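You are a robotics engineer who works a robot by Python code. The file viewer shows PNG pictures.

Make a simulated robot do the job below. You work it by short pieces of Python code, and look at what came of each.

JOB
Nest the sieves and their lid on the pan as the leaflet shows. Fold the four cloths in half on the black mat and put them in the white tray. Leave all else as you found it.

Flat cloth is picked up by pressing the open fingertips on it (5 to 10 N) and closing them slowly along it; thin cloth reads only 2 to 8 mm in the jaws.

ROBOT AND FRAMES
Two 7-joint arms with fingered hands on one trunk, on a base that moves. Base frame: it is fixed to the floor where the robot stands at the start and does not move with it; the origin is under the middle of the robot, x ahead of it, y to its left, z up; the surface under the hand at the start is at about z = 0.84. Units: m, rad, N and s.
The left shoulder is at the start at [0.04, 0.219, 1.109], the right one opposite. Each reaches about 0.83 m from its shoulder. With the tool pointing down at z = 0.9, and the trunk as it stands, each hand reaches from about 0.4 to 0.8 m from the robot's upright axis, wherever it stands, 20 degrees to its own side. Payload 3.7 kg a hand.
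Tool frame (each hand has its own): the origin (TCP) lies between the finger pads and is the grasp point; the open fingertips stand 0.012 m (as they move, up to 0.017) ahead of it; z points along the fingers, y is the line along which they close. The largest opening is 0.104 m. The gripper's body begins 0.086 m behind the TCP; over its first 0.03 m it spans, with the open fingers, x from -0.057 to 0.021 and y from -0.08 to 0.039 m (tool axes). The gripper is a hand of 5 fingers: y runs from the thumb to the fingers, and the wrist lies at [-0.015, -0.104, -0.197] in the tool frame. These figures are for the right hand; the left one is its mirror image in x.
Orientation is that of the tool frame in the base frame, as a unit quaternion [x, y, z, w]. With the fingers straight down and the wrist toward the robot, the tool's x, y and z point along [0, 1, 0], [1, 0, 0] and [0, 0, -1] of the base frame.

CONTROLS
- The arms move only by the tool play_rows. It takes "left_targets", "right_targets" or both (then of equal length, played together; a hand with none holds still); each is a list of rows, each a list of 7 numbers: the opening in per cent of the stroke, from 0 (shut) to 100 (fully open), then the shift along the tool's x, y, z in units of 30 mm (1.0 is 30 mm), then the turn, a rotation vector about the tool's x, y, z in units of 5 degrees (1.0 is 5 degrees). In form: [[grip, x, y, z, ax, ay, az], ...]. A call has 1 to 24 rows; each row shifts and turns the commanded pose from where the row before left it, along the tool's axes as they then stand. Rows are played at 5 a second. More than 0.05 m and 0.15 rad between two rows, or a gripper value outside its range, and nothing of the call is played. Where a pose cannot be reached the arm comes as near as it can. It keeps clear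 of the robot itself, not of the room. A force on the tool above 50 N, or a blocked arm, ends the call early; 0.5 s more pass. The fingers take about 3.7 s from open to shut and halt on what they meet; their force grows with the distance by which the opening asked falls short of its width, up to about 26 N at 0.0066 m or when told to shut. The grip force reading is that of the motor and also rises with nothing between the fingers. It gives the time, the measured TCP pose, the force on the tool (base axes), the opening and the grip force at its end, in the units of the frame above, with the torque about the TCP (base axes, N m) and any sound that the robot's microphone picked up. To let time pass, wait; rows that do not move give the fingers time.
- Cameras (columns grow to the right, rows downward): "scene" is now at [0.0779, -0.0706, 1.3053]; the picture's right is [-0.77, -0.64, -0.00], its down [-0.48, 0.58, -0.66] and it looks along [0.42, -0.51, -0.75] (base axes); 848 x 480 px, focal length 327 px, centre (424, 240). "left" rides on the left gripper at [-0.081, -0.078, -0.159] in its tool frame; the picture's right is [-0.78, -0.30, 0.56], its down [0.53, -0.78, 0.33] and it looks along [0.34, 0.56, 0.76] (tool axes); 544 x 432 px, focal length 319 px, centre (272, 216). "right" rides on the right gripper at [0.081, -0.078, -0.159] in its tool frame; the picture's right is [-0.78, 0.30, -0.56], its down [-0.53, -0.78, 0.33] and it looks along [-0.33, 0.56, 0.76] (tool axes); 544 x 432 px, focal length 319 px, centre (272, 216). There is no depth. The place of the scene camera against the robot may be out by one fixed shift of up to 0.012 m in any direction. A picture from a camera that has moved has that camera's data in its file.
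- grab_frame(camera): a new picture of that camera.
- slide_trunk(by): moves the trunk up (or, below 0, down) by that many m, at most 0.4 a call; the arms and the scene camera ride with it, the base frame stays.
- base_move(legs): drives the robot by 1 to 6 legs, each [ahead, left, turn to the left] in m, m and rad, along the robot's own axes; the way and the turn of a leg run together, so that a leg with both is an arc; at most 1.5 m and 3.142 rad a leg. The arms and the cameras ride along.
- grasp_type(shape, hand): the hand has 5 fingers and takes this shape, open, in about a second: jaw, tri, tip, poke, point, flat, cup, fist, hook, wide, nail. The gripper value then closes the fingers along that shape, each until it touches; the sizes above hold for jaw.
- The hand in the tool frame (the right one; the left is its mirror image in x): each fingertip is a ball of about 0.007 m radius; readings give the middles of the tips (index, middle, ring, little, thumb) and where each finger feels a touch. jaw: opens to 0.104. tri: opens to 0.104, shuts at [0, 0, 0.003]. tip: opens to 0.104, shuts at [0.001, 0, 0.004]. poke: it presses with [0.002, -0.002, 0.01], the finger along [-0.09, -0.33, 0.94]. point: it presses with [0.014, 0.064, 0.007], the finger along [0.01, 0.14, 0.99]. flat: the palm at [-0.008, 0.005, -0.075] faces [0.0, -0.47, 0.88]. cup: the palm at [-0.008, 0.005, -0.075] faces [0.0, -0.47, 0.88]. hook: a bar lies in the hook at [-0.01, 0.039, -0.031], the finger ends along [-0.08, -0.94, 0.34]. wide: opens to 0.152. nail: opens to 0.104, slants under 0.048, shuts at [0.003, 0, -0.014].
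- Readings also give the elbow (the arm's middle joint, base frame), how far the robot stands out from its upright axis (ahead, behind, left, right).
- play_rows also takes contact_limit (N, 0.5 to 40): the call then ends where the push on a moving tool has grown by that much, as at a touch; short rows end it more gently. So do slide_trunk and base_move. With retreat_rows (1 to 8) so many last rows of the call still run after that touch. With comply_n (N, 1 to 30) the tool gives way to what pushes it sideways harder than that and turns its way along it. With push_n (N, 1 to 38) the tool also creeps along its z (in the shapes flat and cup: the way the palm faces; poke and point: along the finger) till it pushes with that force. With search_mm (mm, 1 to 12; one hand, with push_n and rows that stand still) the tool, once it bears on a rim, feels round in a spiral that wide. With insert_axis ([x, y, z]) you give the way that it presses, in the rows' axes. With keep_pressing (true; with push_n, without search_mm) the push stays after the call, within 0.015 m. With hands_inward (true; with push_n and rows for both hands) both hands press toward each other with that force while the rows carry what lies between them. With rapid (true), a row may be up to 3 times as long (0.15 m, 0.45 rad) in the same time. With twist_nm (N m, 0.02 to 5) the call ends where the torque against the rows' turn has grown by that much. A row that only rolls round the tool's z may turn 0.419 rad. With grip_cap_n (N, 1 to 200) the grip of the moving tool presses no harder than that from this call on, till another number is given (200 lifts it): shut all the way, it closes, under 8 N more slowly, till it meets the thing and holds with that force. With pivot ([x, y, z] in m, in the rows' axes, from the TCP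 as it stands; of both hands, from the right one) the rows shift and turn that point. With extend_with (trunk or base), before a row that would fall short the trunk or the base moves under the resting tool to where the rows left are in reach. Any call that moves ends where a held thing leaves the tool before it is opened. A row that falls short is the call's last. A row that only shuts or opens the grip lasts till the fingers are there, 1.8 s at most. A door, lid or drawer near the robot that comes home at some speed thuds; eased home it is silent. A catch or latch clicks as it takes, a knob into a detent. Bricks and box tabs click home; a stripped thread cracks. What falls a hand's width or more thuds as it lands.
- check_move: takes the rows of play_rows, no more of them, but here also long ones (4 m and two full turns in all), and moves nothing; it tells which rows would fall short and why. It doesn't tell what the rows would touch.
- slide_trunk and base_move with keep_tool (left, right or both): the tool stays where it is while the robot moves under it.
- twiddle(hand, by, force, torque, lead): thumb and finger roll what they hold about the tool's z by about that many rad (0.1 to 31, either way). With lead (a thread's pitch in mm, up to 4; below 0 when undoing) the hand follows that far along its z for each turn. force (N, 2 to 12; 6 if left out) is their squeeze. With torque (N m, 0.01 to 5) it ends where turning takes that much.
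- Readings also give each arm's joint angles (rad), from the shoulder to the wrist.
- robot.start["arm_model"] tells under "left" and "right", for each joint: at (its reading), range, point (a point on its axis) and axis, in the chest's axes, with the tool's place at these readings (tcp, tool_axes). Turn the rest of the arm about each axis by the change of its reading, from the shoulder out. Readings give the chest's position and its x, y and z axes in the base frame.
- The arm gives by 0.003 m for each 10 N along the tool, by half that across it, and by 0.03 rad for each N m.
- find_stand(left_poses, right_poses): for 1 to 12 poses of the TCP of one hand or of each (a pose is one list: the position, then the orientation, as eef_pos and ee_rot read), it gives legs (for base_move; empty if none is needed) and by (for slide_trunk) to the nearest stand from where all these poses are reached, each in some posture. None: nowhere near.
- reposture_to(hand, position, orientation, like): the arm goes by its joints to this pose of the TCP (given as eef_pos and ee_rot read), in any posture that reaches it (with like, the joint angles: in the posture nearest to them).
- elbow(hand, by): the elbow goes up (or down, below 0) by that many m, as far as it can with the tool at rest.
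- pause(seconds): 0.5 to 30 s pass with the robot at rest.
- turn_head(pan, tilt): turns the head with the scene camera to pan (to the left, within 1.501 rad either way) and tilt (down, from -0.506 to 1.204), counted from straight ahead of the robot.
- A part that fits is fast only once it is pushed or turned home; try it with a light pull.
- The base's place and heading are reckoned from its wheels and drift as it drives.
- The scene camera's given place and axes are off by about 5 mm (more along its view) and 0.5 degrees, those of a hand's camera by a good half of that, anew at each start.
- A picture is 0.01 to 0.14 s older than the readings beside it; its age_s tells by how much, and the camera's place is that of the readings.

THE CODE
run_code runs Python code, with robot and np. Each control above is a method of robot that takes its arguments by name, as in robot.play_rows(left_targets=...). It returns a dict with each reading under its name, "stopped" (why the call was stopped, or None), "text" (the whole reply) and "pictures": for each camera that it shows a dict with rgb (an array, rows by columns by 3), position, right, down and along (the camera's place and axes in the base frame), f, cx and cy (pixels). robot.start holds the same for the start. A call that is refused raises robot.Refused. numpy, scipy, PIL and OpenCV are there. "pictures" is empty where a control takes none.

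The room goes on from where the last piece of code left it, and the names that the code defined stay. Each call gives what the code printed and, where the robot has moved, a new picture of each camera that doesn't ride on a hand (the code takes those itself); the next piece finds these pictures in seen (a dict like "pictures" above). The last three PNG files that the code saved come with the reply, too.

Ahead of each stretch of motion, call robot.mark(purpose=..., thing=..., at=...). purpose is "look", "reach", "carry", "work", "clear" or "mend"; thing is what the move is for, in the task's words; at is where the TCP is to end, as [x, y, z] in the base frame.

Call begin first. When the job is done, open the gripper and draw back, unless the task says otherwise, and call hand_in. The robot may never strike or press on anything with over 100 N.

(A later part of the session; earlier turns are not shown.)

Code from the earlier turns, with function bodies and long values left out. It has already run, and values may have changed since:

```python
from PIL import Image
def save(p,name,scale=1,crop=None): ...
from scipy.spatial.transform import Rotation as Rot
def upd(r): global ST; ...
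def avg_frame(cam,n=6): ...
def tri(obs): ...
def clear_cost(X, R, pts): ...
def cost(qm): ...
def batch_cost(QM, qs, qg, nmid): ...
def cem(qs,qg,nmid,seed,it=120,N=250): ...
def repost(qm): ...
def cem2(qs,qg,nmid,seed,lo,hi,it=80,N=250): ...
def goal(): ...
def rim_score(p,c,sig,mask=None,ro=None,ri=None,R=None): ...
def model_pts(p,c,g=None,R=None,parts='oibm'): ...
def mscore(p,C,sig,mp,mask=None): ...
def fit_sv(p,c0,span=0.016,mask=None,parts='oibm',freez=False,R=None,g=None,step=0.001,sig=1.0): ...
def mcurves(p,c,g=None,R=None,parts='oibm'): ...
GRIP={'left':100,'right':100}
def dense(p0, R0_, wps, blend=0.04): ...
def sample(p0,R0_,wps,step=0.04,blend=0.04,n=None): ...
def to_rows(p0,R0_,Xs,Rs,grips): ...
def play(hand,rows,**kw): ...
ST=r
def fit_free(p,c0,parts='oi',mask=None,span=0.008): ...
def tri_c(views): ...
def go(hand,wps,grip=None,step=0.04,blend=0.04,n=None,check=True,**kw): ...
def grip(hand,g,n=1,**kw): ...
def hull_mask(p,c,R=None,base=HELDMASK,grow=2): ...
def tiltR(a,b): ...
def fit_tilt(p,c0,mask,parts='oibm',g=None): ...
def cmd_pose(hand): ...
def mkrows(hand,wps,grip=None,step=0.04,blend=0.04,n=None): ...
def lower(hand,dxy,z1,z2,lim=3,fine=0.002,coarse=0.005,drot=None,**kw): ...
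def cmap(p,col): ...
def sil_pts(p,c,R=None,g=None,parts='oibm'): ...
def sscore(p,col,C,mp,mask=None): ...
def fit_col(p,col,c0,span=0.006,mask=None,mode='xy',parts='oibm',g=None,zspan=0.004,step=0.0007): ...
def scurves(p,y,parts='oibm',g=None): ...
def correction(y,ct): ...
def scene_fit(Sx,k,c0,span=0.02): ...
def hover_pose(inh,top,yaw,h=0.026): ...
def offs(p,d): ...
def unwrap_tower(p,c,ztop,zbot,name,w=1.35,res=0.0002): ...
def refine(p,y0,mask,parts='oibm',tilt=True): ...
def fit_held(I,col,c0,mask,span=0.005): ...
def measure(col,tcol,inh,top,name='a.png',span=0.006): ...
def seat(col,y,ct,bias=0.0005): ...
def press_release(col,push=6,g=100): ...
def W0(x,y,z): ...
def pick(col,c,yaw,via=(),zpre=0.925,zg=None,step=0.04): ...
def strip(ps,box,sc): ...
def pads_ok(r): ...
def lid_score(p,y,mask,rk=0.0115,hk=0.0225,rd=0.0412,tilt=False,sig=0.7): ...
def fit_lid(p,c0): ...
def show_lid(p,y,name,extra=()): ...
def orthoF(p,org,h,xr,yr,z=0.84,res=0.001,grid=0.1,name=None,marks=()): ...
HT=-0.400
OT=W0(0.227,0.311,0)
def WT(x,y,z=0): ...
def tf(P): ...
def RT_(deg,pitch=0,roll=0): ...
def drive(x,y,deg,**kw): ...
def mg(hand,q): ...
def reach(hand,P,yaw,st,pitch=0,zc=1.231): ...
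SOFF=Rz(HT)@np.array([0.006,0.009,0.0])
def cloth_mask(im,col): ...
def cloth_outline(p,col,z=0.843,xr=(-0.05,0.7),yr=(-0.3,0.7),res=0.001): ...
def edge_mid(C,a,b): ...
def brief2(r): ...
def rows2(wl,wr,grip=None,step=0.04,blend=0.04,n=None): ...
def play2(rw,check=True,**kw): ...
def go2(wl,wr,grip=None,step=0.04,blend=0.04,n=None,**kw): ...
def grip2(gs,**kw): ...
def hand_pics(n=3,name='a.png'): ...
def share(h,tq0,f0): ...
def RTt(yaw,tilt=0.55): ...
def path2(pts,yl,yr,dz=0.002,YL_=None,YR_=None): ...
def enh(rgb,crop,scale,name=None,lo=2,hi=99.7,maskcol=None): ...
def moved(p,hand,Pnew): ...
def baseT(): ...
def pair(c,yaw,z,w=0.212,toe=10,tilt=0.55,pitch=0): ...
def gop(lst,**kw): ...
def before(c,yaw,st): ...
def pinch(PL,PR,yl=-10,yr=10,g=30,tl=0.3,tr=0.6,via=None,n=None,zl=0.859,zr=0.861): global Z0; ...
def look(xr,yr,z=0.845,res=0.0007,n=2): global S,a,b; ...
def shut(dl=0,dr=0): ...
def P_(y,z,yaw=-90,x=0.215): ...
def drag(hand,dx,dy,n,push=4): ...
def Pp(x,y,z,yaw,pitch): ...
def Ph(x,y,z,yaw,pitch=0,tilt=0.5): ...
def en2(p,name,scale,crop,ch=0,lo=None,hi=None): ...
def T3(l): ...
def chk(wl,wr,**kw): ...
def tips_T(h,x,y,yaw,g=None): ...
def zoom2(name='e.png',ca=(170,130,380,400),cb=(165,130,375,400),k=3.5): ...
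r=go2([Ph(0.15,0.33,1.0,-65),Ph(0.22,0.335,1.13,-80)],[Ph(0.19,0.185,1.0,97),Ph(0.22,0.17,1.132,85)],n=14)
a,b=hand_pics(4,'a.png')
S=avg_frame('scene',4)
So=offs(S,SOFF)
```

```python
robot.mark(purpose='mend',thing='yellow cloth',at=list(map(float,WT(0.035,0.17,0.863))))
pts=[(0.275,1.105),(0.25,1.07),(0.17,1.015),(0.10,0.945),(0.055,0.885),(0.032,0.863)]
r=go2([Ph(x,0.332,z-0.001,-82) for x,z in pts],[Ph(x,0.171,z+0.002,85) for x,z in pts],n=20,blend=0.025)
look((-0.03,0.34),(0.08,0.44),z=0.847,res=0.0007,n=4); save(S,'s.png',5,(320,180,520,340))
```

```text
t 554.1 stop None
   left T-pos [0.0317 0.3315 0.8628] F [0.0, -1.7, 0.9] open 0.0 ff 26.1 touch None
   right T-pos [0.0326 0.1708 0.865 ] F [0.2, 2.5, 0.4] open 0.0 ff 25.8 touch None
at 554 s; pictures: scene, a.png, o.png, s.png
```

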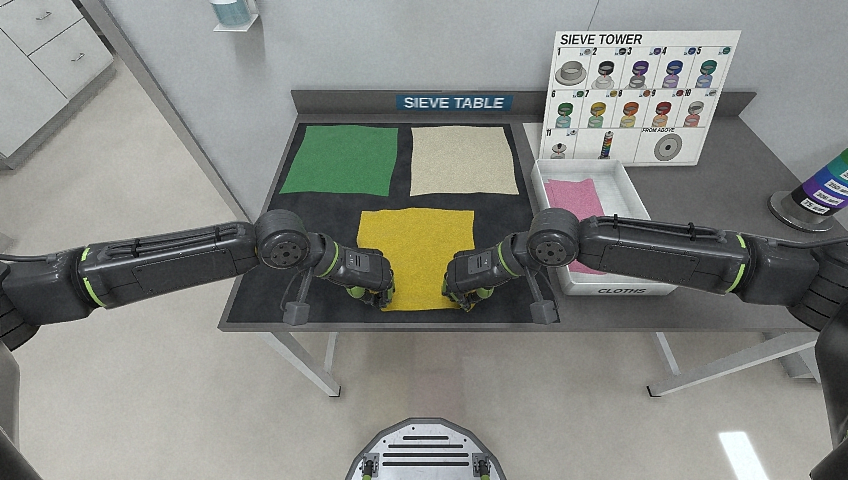

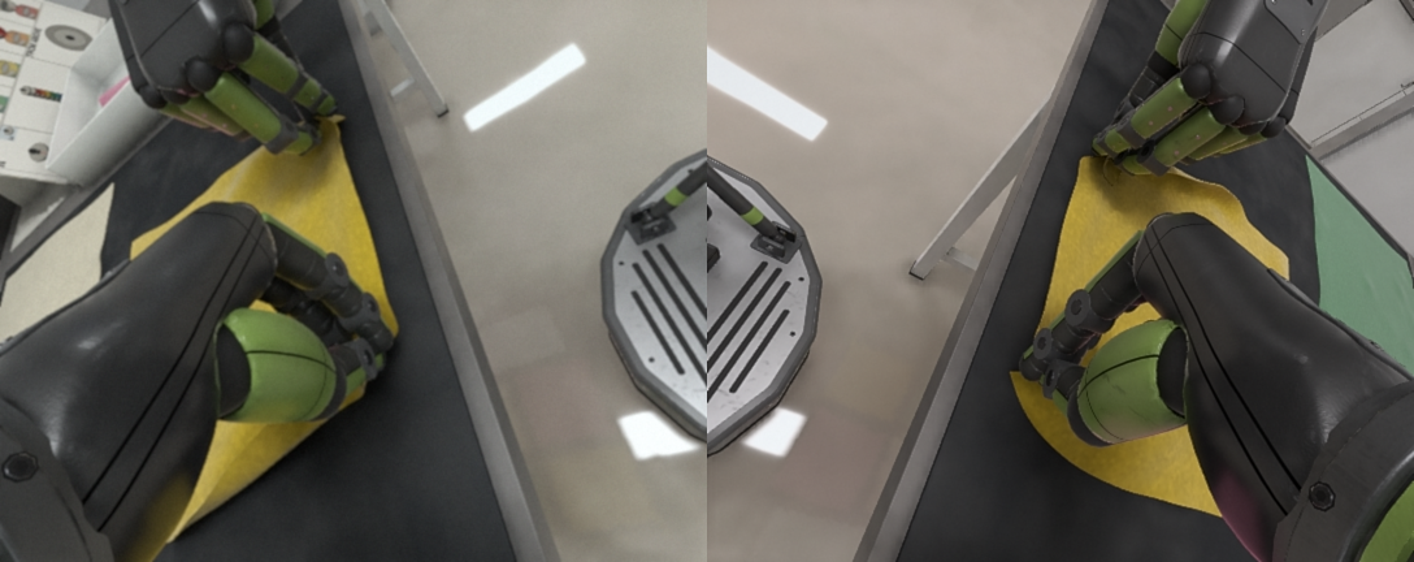

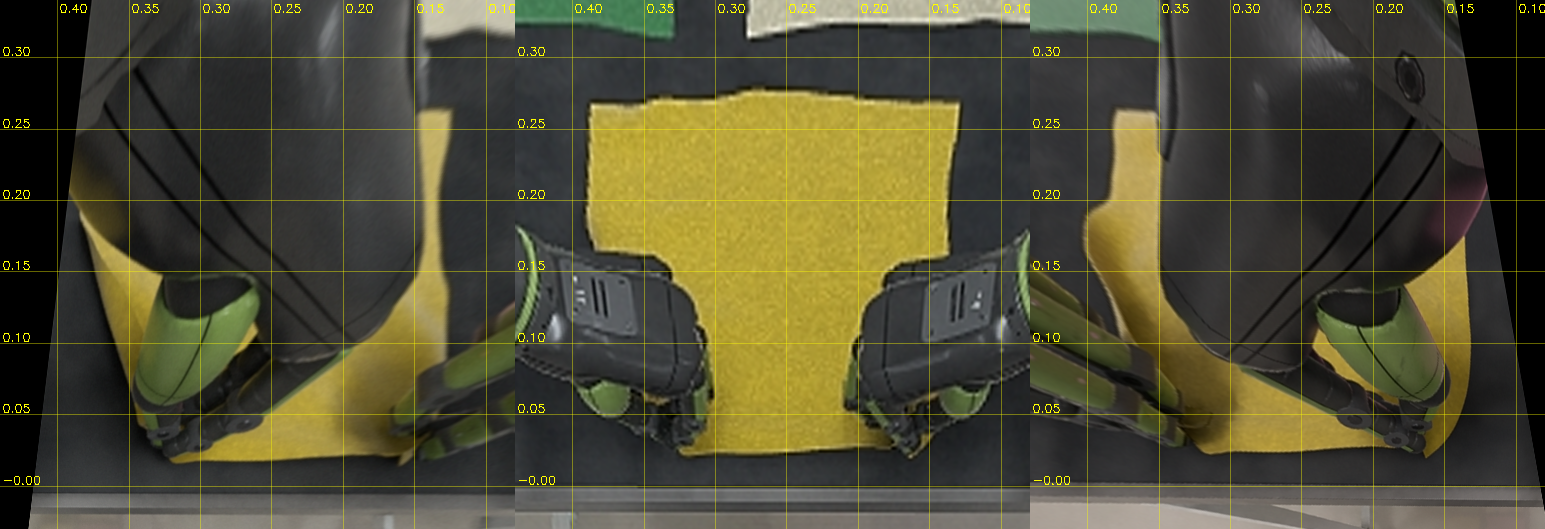

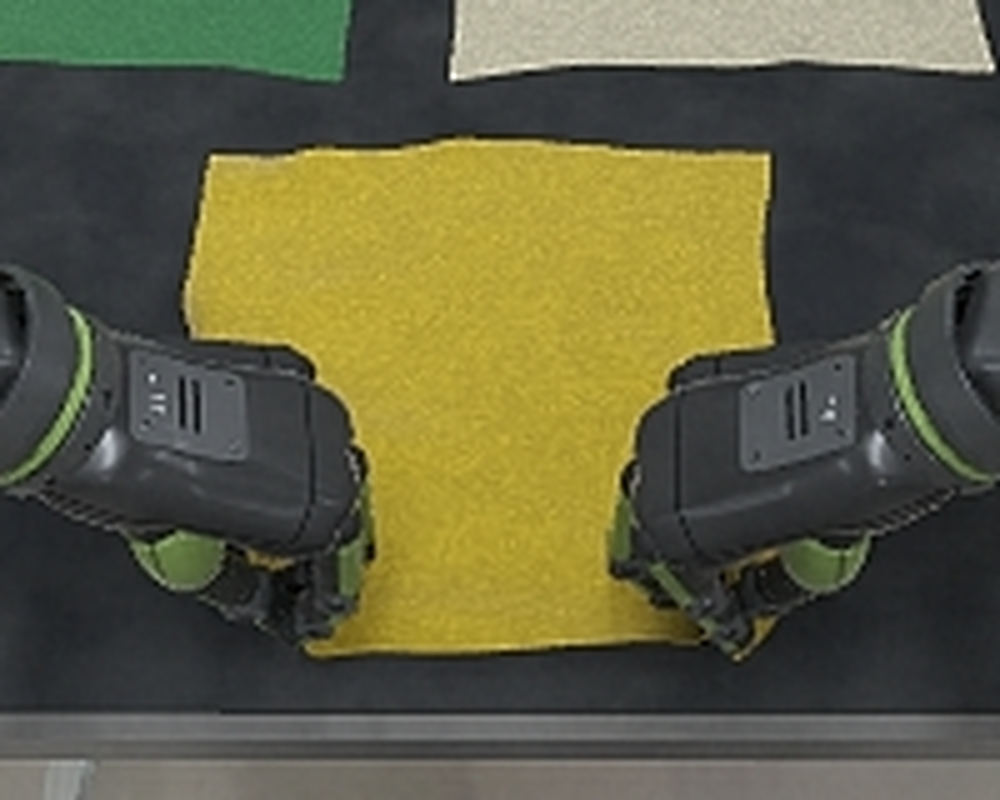

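```python
robot.mark(purpose='reach',thing='yellow cloth',at=list(map(float,WT(0.145,0.155,0.861))))
r=grip2([30])
r=go2([Ph(0.035,0.345,0.90,-80),Ph(0.10,0.365,0.96,-40),Ph(0.14,0.365,0.97,-10)],[Ph(0.035,0.16,0.90,83),Ph(0.10,0.15,0.96,40),Ph(0.14,0.152,0.972,10)],grip=40,n=15,blend=0.03)
look((-0.02,0.32),(0.09,0.43),z=0.846,res=0.00055,n=4); save(S,'s.png',5,(320,180,520,340))
```

```text
t 556.0 stop None
   left T-pos [0.0317 0.332  0.8627] F [0.5, -0.1, 0.8] open 0.0325 ff 0.0 touch None
   right T-pos [0.0327 0.1705 0.8651] F [-0.5, 1.0, 0.6] open 0.0313 ff 0.1 touch None
t 559.6 stop None
   left T-pos [0.1393 0.3642 0.9705] F [0.7, 0.1, 0.6] open 0.0418 ff 0.0 touch None
   right T-pos [0.1397 0.1518 0.9716] F [-0.6, 1.1, 0.5] open 0.04 ff 0.1 touch None
at 560 s; pictures: scene, a.png, o.png, s.png
```

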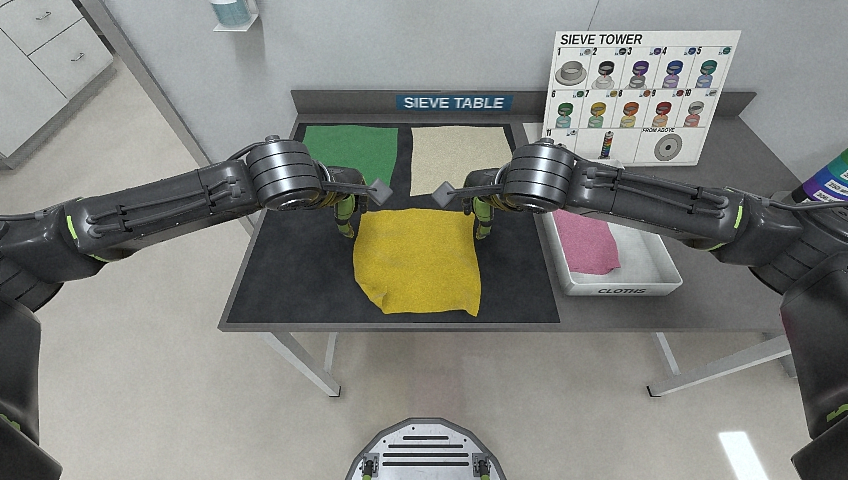

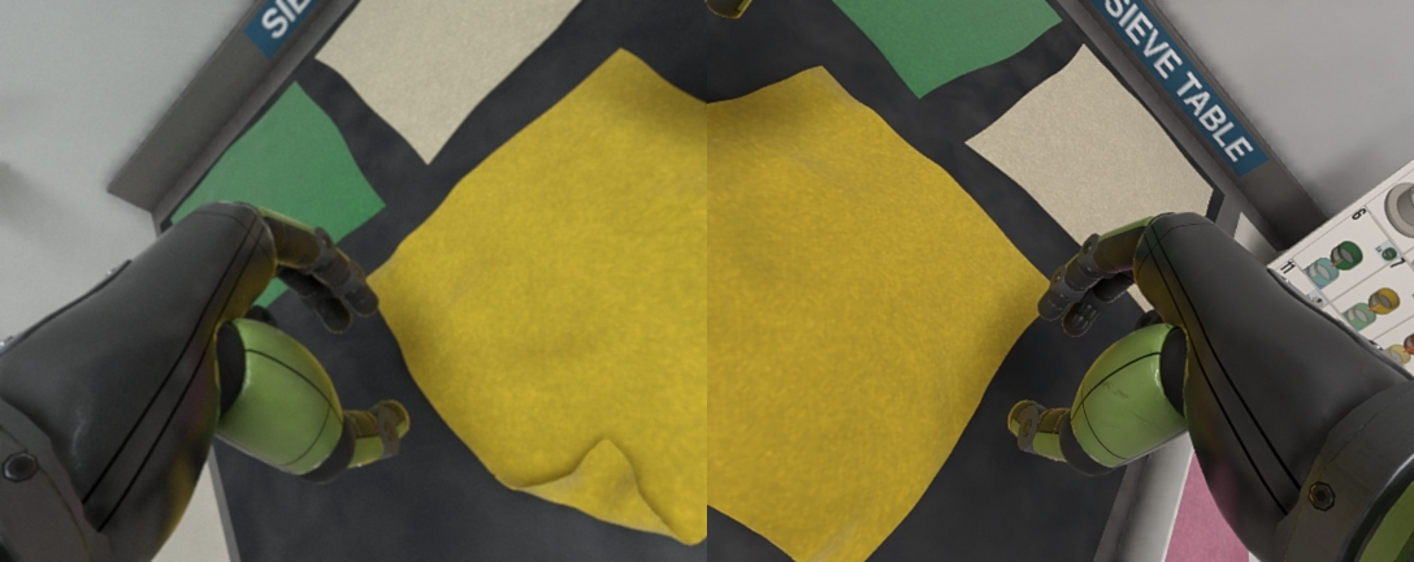

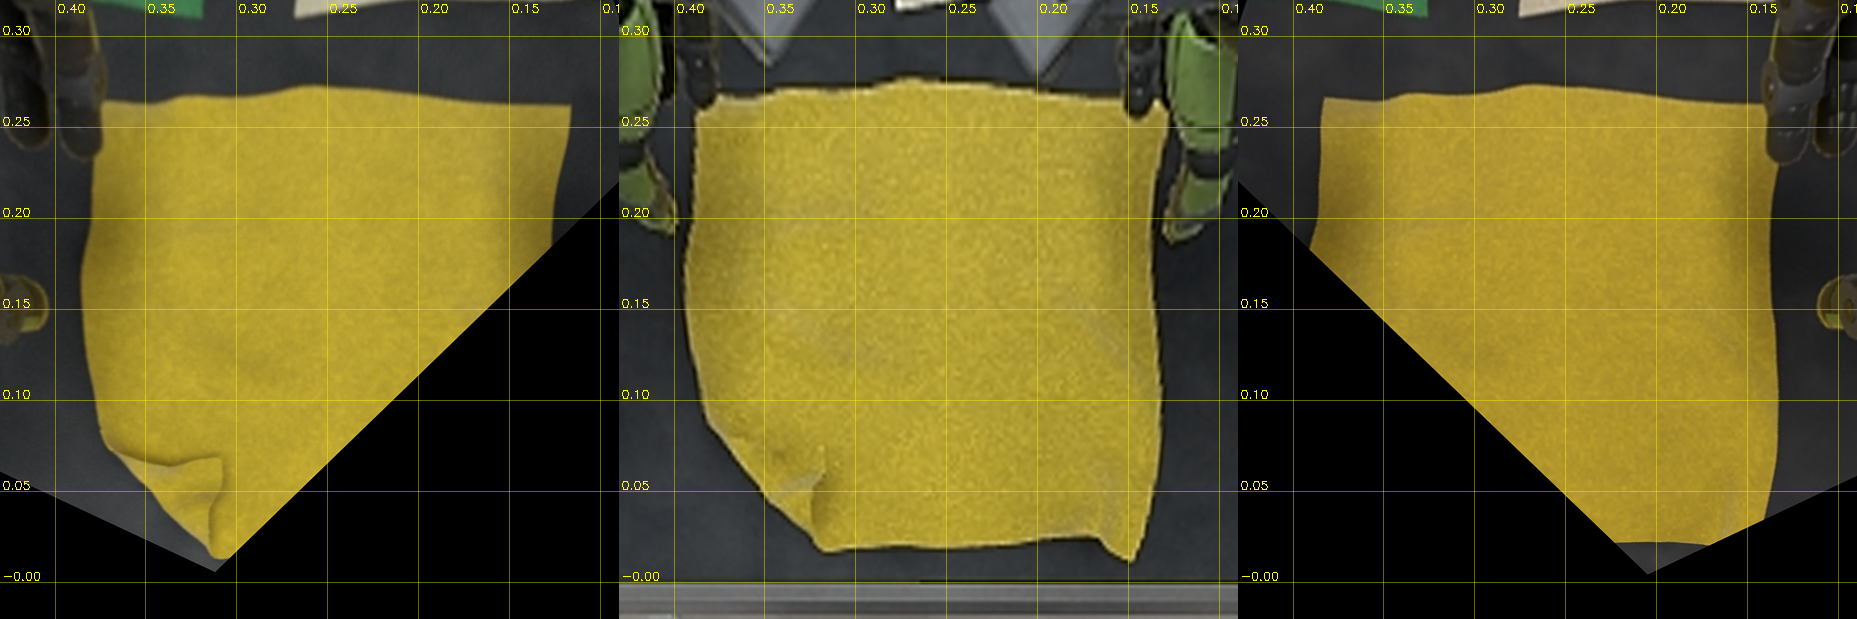

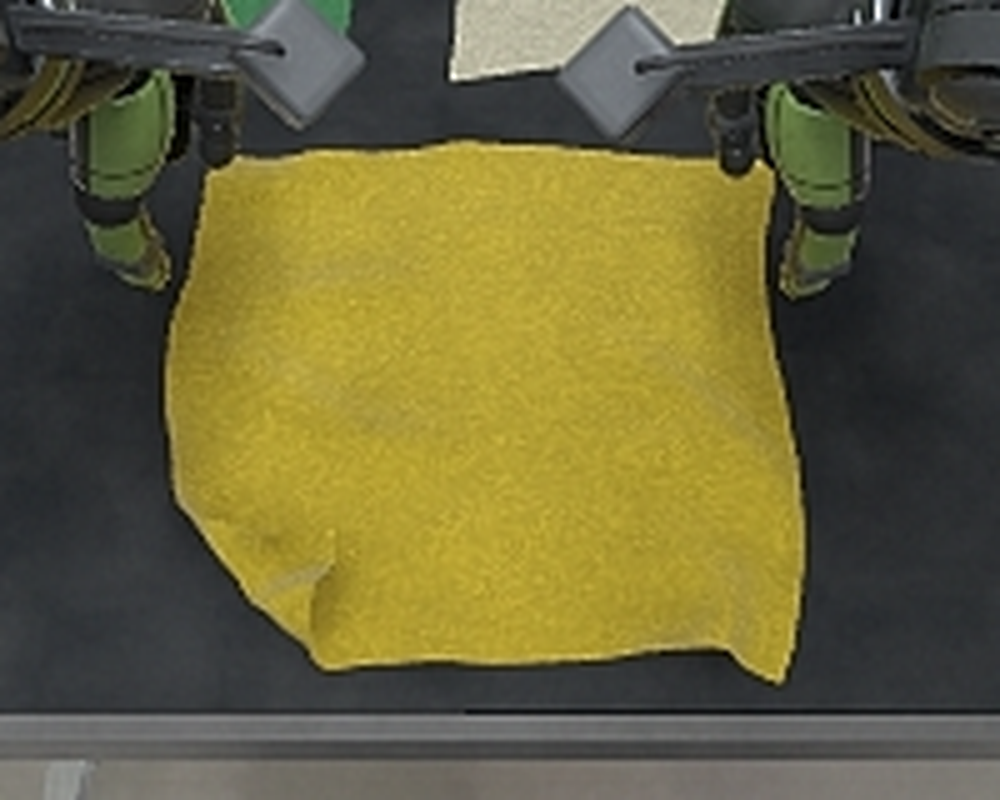

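```python
pinch((0.136,0.362),(0.137,0.157),yl=-10,yr=10,g=40,tl=0.4,tr=0.6,n=6)
```

```text
t 561.3 stop None
   left T-pos [0.1354 0.3622 0.8593] F [0.7, 0.0, 0.7] open 0.0418 ff 0.1 touch None
   right T-pos [0.1366 0.157  0.8606] F [-0.6, 1.2, 0.7] open 0.04 ff 0.1 touch None
t 562.6 stop None
   left T-pos [0.1362 0.3618 0.855 ] F [0.4, 0.8, 8.5] open 0.0429 ff 0.0 touch None
   right T-pos [0.1371 0.1576 0.857 ] F [-0.8, 1.5, 7.9] open 0.0409 ff 0.0 touch None
[(np.float64(7.8), array([-0.0132,  0.0076])), (np.float64(7.2), array([-0.0056,  0.0031]))]
at 563 s; pictures: scene
```

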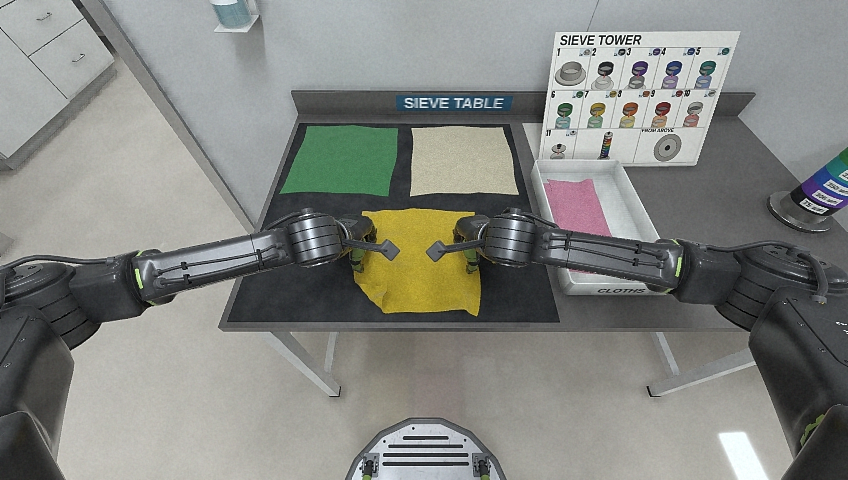

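```python
r=shut(0,0); a,b=hand_pics(3,'a.png')
```

```text
t 565.5 stop None
   left T-pos [0.1353 0.3615 0.8541] F [0.1, -0.1, 5.4] open 0.0 ff 25.4 touch None
   right T-pos [0.1375 0.1587 0.8577] F [-0.3, 2.3, 7.6] open 0.0 ff 26.0 touch None
[array([-0.0014,  0.0012,  0.0028]), array([ 0.0038,  0.0044, -0.0092])]
at 566 s; pictures: scene, a.png
```

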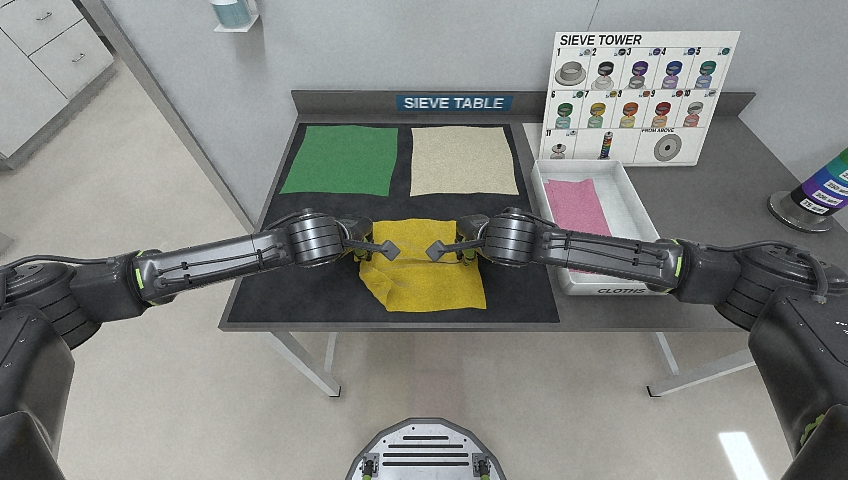

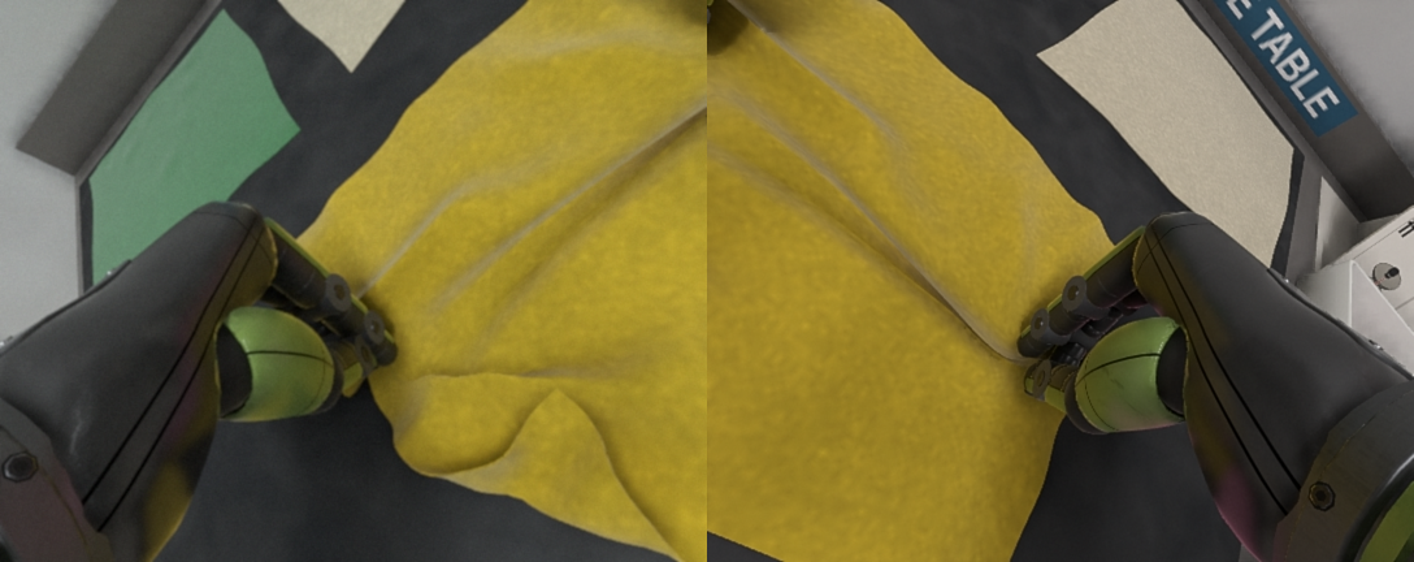

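```python
look((-0.02,0.32),(0.09,0.43),z=0.846,res=0.00055,n=4); zoom2(ca=(190,170,400,400),cb=(145,170,355,400)); save(S,'s.png',7,(340,200,510,325)); print(np.round(ST['left_fingertips'],4),np.round(ST['right_fingertips'],4))
```

```text
[[-0.0089 -0.0014  0.0026]
 [ 0.0087  0.0012  0.003 ]
 [ 0.0252 -0.007  -0.0613]
 [ 0.0359 -0.0067 -0.0679]
 [ 0.0006  0.0028  0.0018]] [[ 0.0106  0.0038  0.0049]
 [-0.0093  0.0044  0.0042]
 [-0.0244 -0.0063 -0.0645]
 [-0.0372 -0.0066 -0.0691]
 [ 0.     -0.0092  0.0047]]
at 566 s; pictures: o.png, e.png, s.png
```

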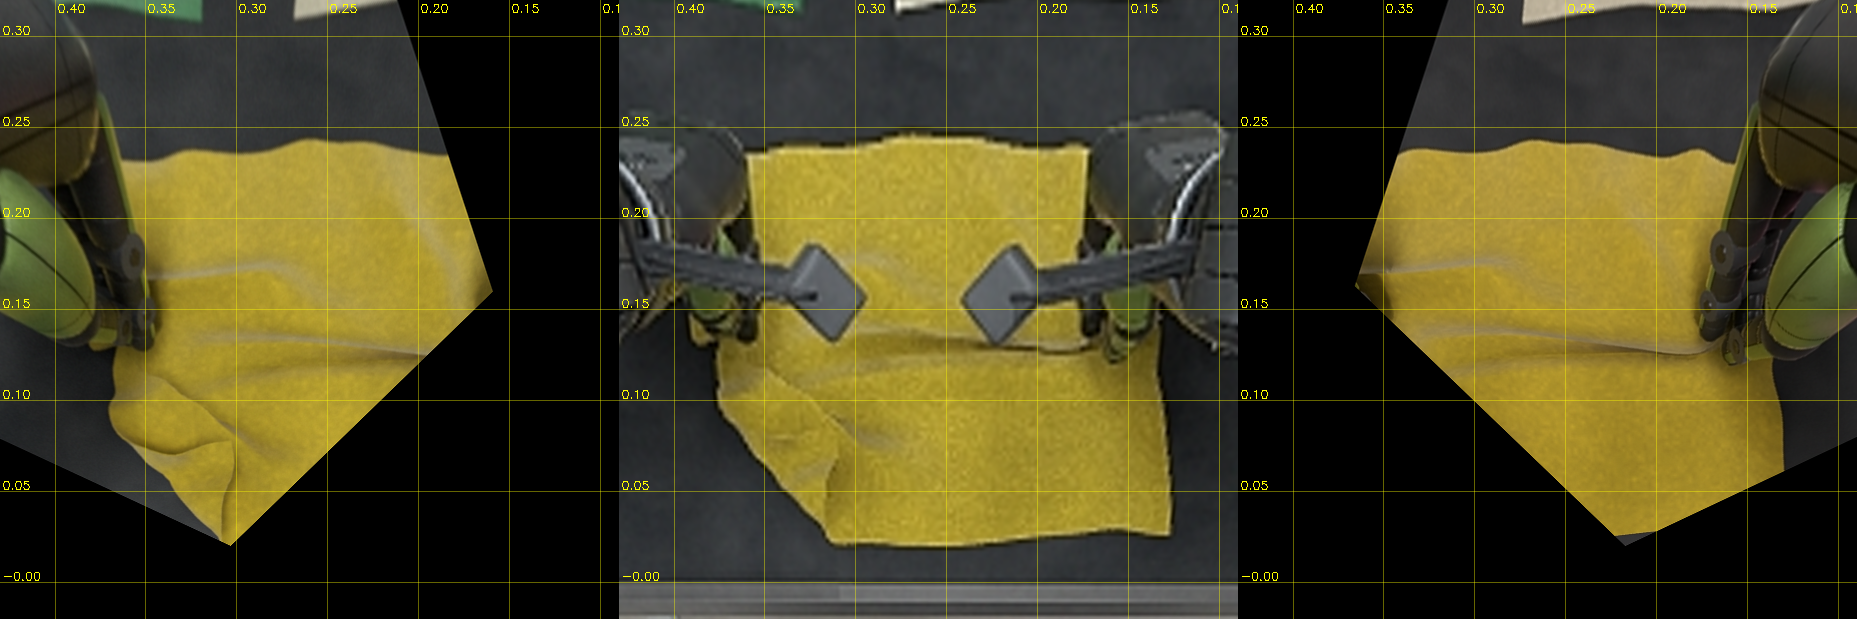

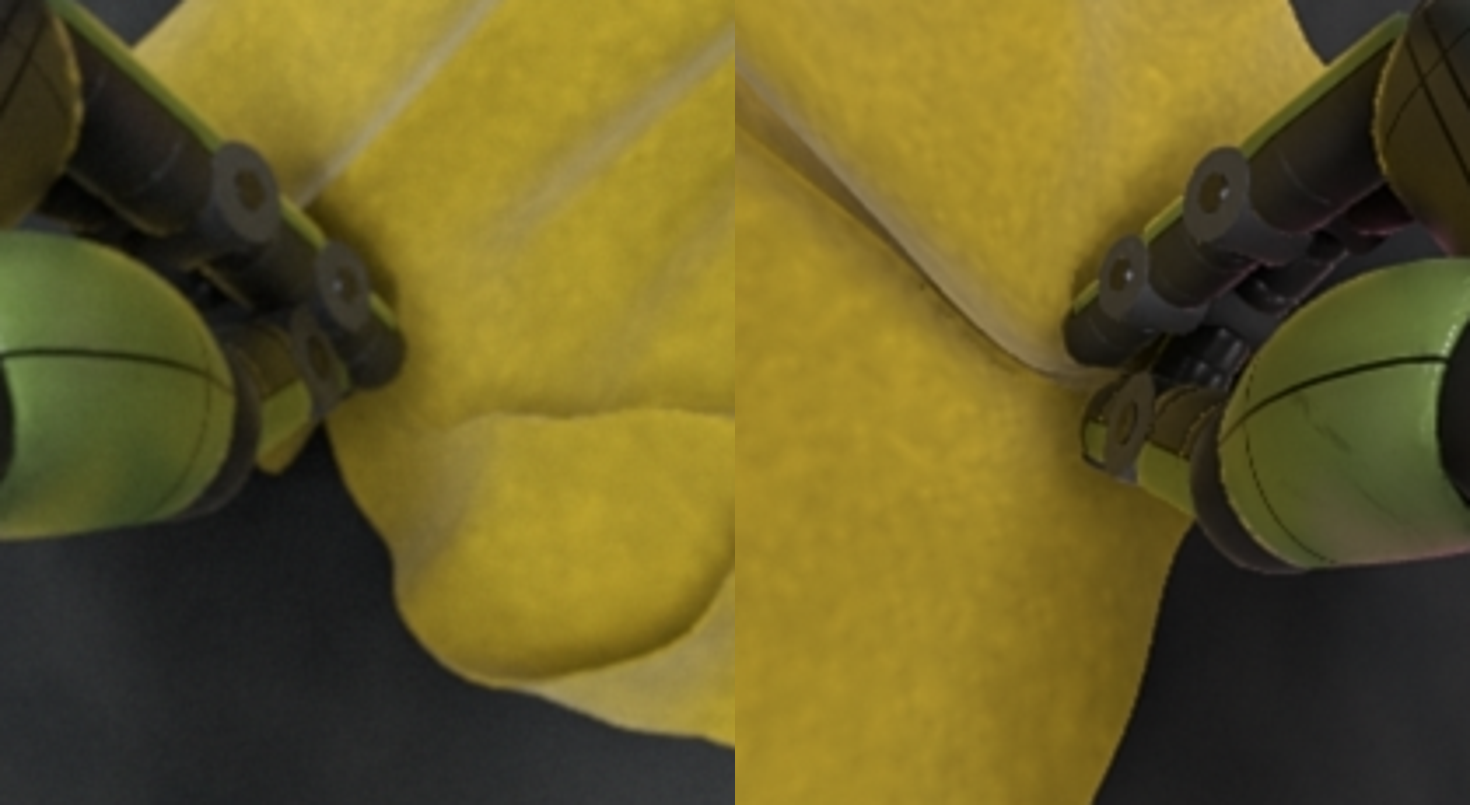

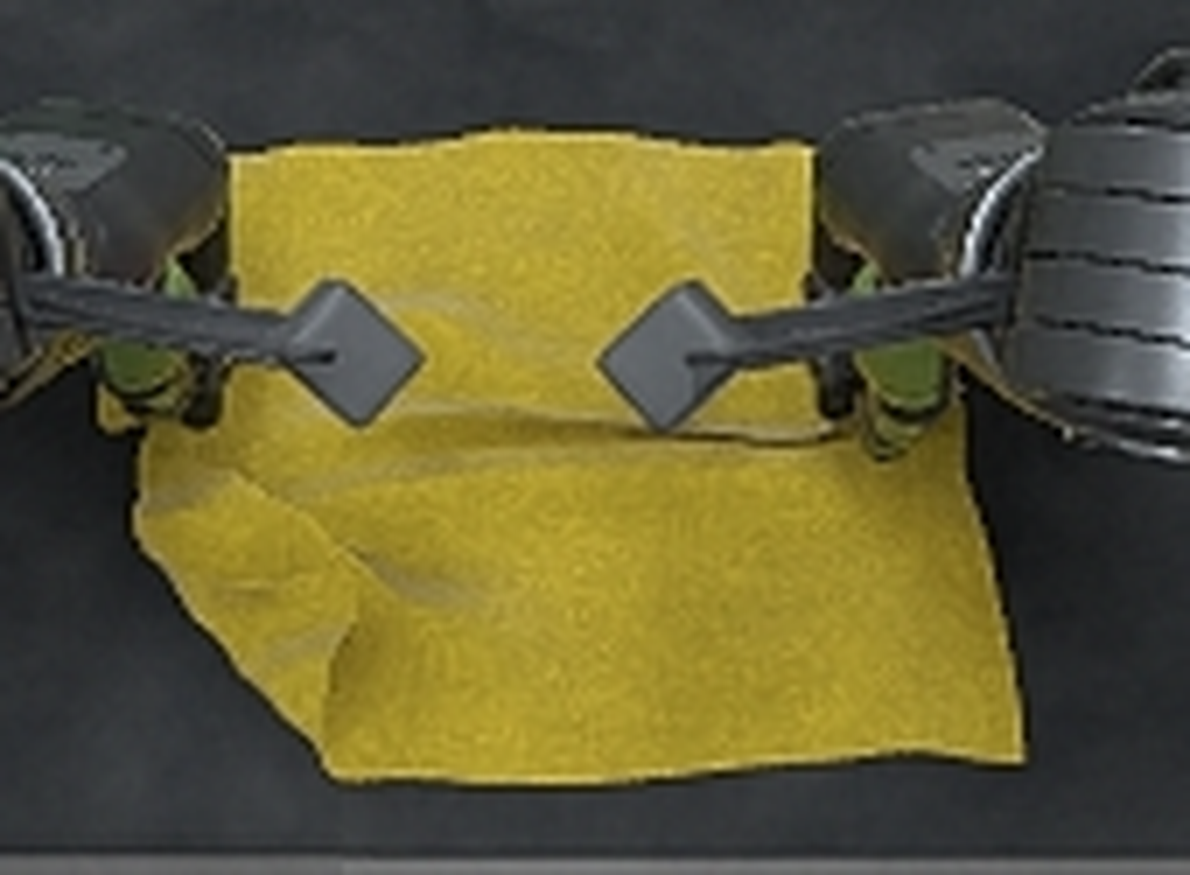

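```python
robot.mark(purpose='work',thing='yellow cloth',at=list(map(float,WT(0.2,0.158,0.99))))
r=go2([Ph(0.137,0.361,0.895,-10)],[Ph(0.138,0.158,0.897,10)],n=4)
a,b=hand_pics(4,'a.png'); S=avg_frame('scene',4); save(S,'s.png',7,(340,190,510,325))
print([np.round(np.array(r[h+'_fingertips'])[[0,1,4],1],4) for h in ('left','right')])
```

```text
t 567.0 stop None
   left T-pos [0.1361 0.3606 0.8949] F [0.4, 0.3, 0.6] open 0.0 ff 6.0 touch None
   right T-pos [0.1369 0.1584 0.8964] F [-0.8, 1.0, 0.3] open 0.0 ff 26.4 touch None
[array([0.0012, 0.0019, 0.0022]), array([ 0.0021,  0.0044, -0.0063])]
at 567 s; pictures: scene, a.png, s.png
```

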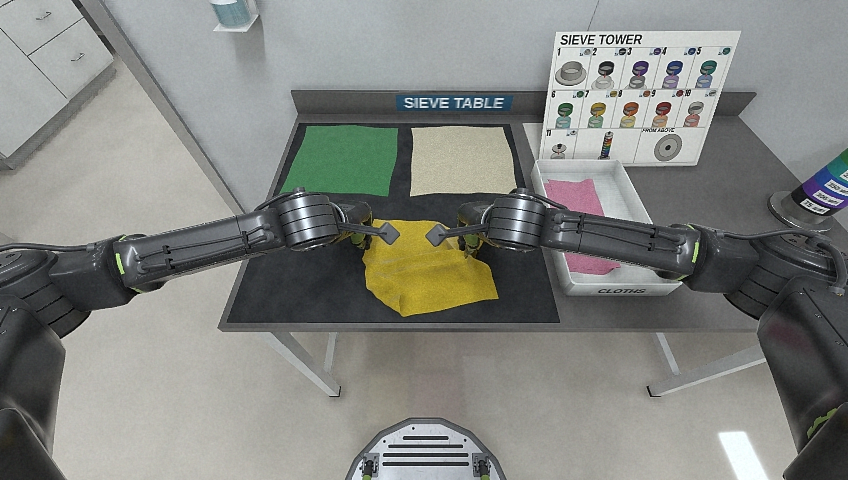

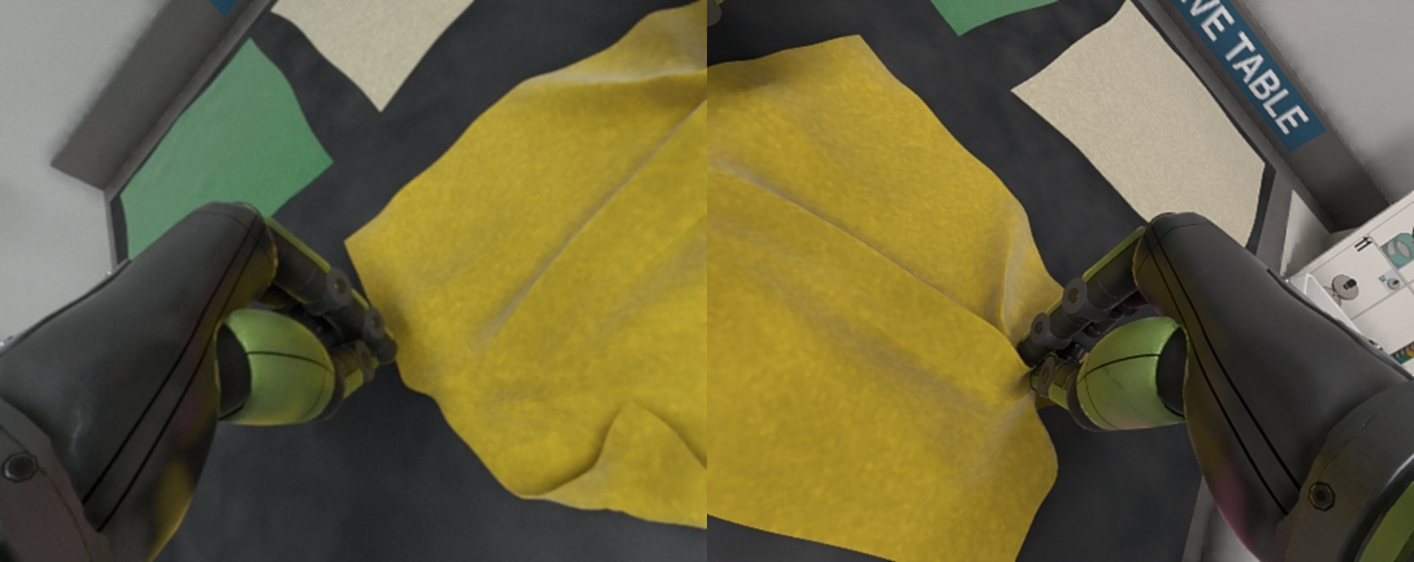

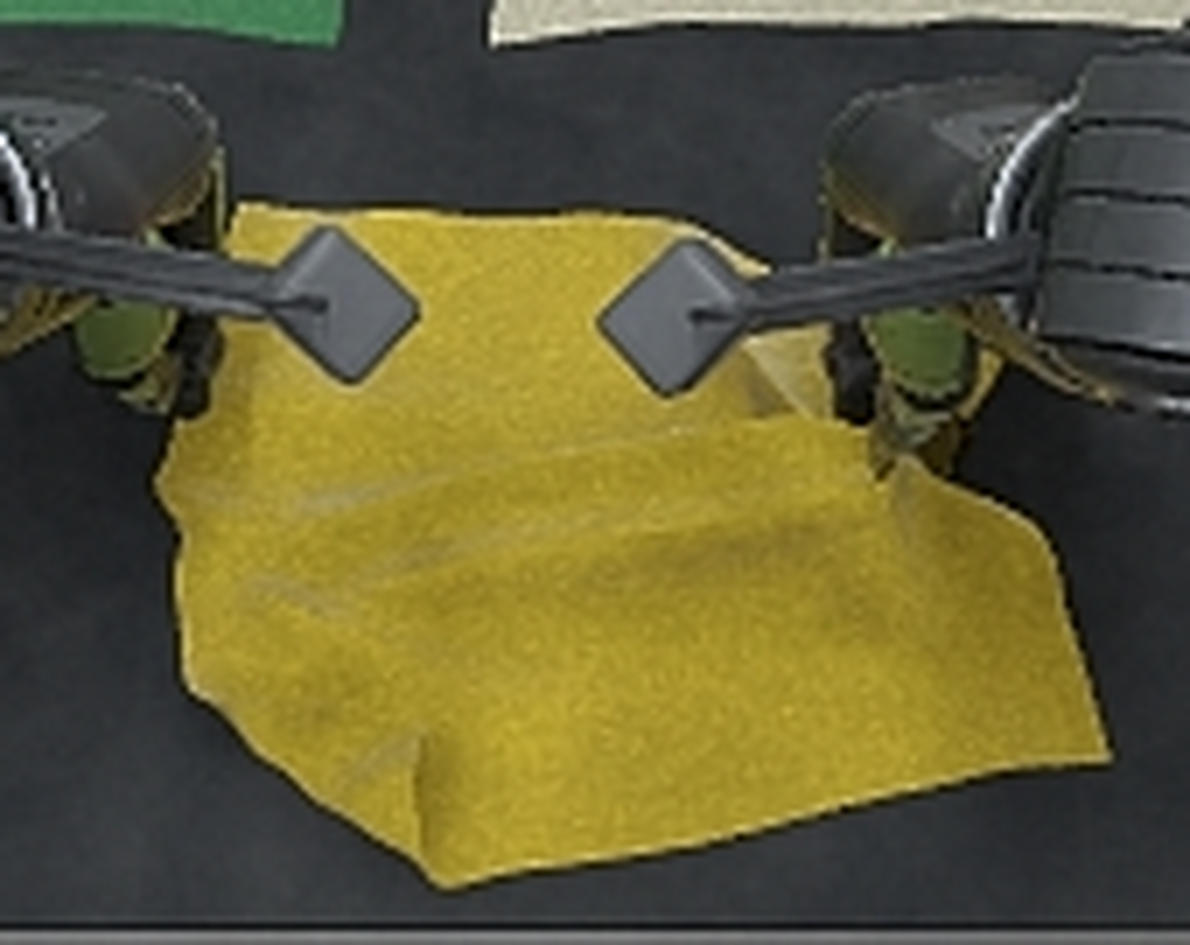

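```python
a=avg_frame('left',8); b=avg_frame('right',4)
Image.fromarray(np.hstack([orthoF(p,OT,HT,(0.0,0.28),(0.2,0.40),z=0.846,res=0.00035,grid=0.02) for p in (a,offs(S,SOFF),b)])).save('o.png')
```

```text
at 567 s; pictures: o.png
```

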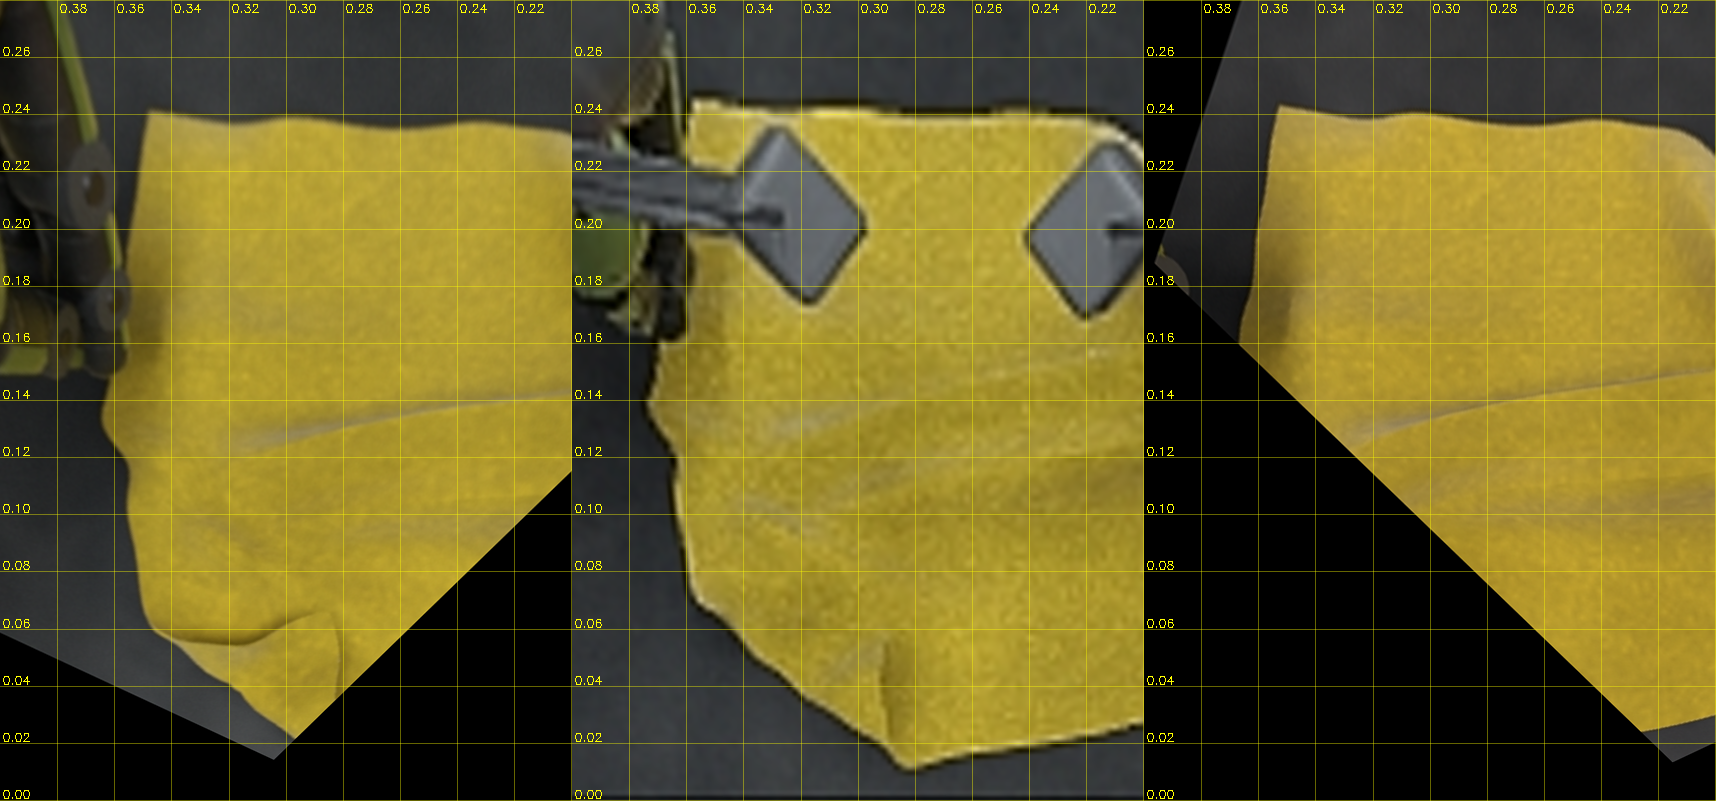

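```python
robot.mark(purpose='mend',thing='yellow cloth',at=list(map(float,WT(0.117,0.324,0.859))))
def Ph2(x,y,z,yaw,tilt=0.5,roll=0):
    return WT(x,y,z),RTt(yaw,tilt)@Rot.from_rotvec([0,np.radians(roll),0]).as_matrix()
r=go2([Ph2(0.125,0.338,0.893,-10,0.2,-0.6),Ph2(0.117,0.324,0.88,-10,0.2,-0.6)],[Ph(0.138,0.158,0.897,20),Ph(0.138,0.158,0.897,26)],grip=dict(left=46,right=0),n=6,blend=0.01)
r=upd(robot.play_rows(left_targets=[[46,0,0,0,0,0,0]]))
r=go('left',[Ph2(0.117,0.324,0.859,-10,0.2,-0.6)],n=3)
Z0={'left':(np.array(ST['left_wrist_torque']),np.array(ST['left_contact_force']))}
r=upd(robot.play_rows(left_targets=[[46,0,0,0,0,0,0]]*4,push_n=8)); brief2(r); print(share('left',*Z0['left']))
a,b=hand_pics(3,'a.png')
```

```text
t 569.3 stop None
   left T-pos [0.1174 0.3242 0.8794] F [0.6, 0.3, 0.9] open 0.0473 ff 0.0 touch None
   right T-pos [0.138  0.1574 0.897 ] F [-0.7, 0.8, 0.6] open 0.0 ff 26.0 touch None
t 570.6 stop None | pos [0.3511, 0.1906, 0.8589] F [0.9, 0.1, 1.0] T [0.05, 0.16, -0.05] open 0.0473 ff 0.1
t 571.9 stop None
   left T-pos [0.1177 0.324  0.8549] F [0.1, 0.8, 7.1] open 0.0484 ff 0.0 touch None
   right T-pos [0.1378 0.1576 0.8969] F [-0.8, 0.8, 0.6] open 0.0 ff 26.0 touch None
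(np.float64(6.1), array([0.0005, 0.0151]))
at 572 s; pictures: scene, a.png
```

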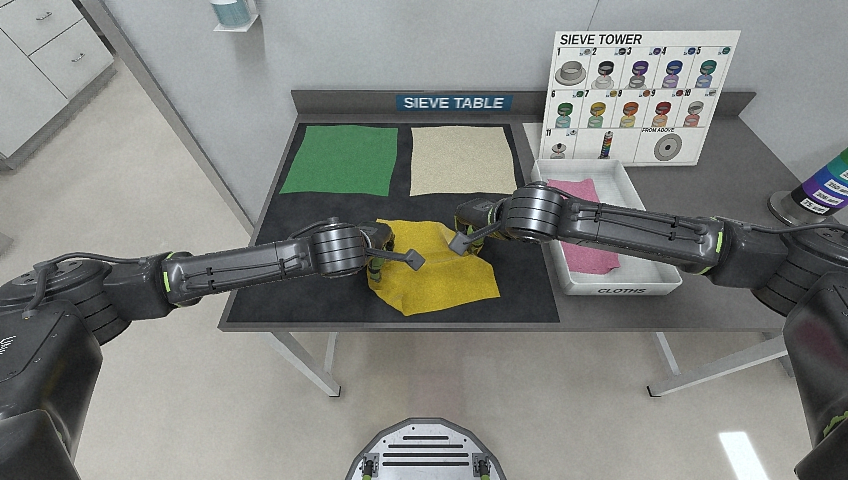

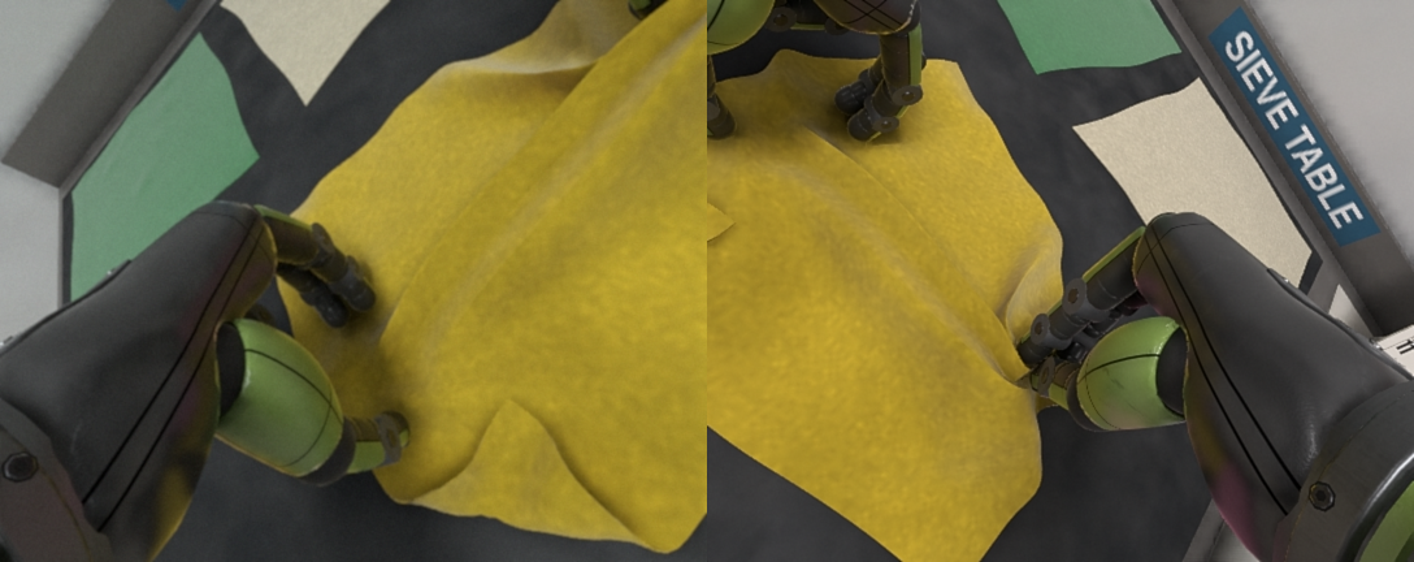

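```python
r=upd(robot.play_rows(left_targets=[[46,0,0,0,-0.55/5,0,0],[46,0,0,0,0,0,0]],push_n=8)); print(share('left',*Z0['left']))
r=upd(robot.play_rows(left_targets=[[0,0,0,0,0,0,0]]*2,push_n=8)); GRIP['left']=0; brief2(r); print(np.round(ST['left_fingertips'],4)[[0,1,4]])
a,b=hand_pics(3,'a.png'); zoom2(ca=(190,170,400,400),cb=(0,0,210,230))
```

```text
(np.float64(8.3), array([ 0.0089, -0.0269]))
t 575.6 stop None
   left T-pos [0.1166 0.3222 0.8552] F [-0.7, -0.9, 6.4] open 0.0 ff 26.3 touch [None, None, None, None, [-0.002, -0.0161, 0.0118]]
   right T-pos [0.1377 0.1579 0.8969] F [0.0, 2.7, 0.3] open 0.0 ff 26.3 touch None
[[-0.0078  0.0007  0.0033]
 [ 0.0078  0.0021  0.0024]
 [ 0.0011 -0.0109  0.0031]]
at 576 s; pictures: scene, a.png, e.png
```

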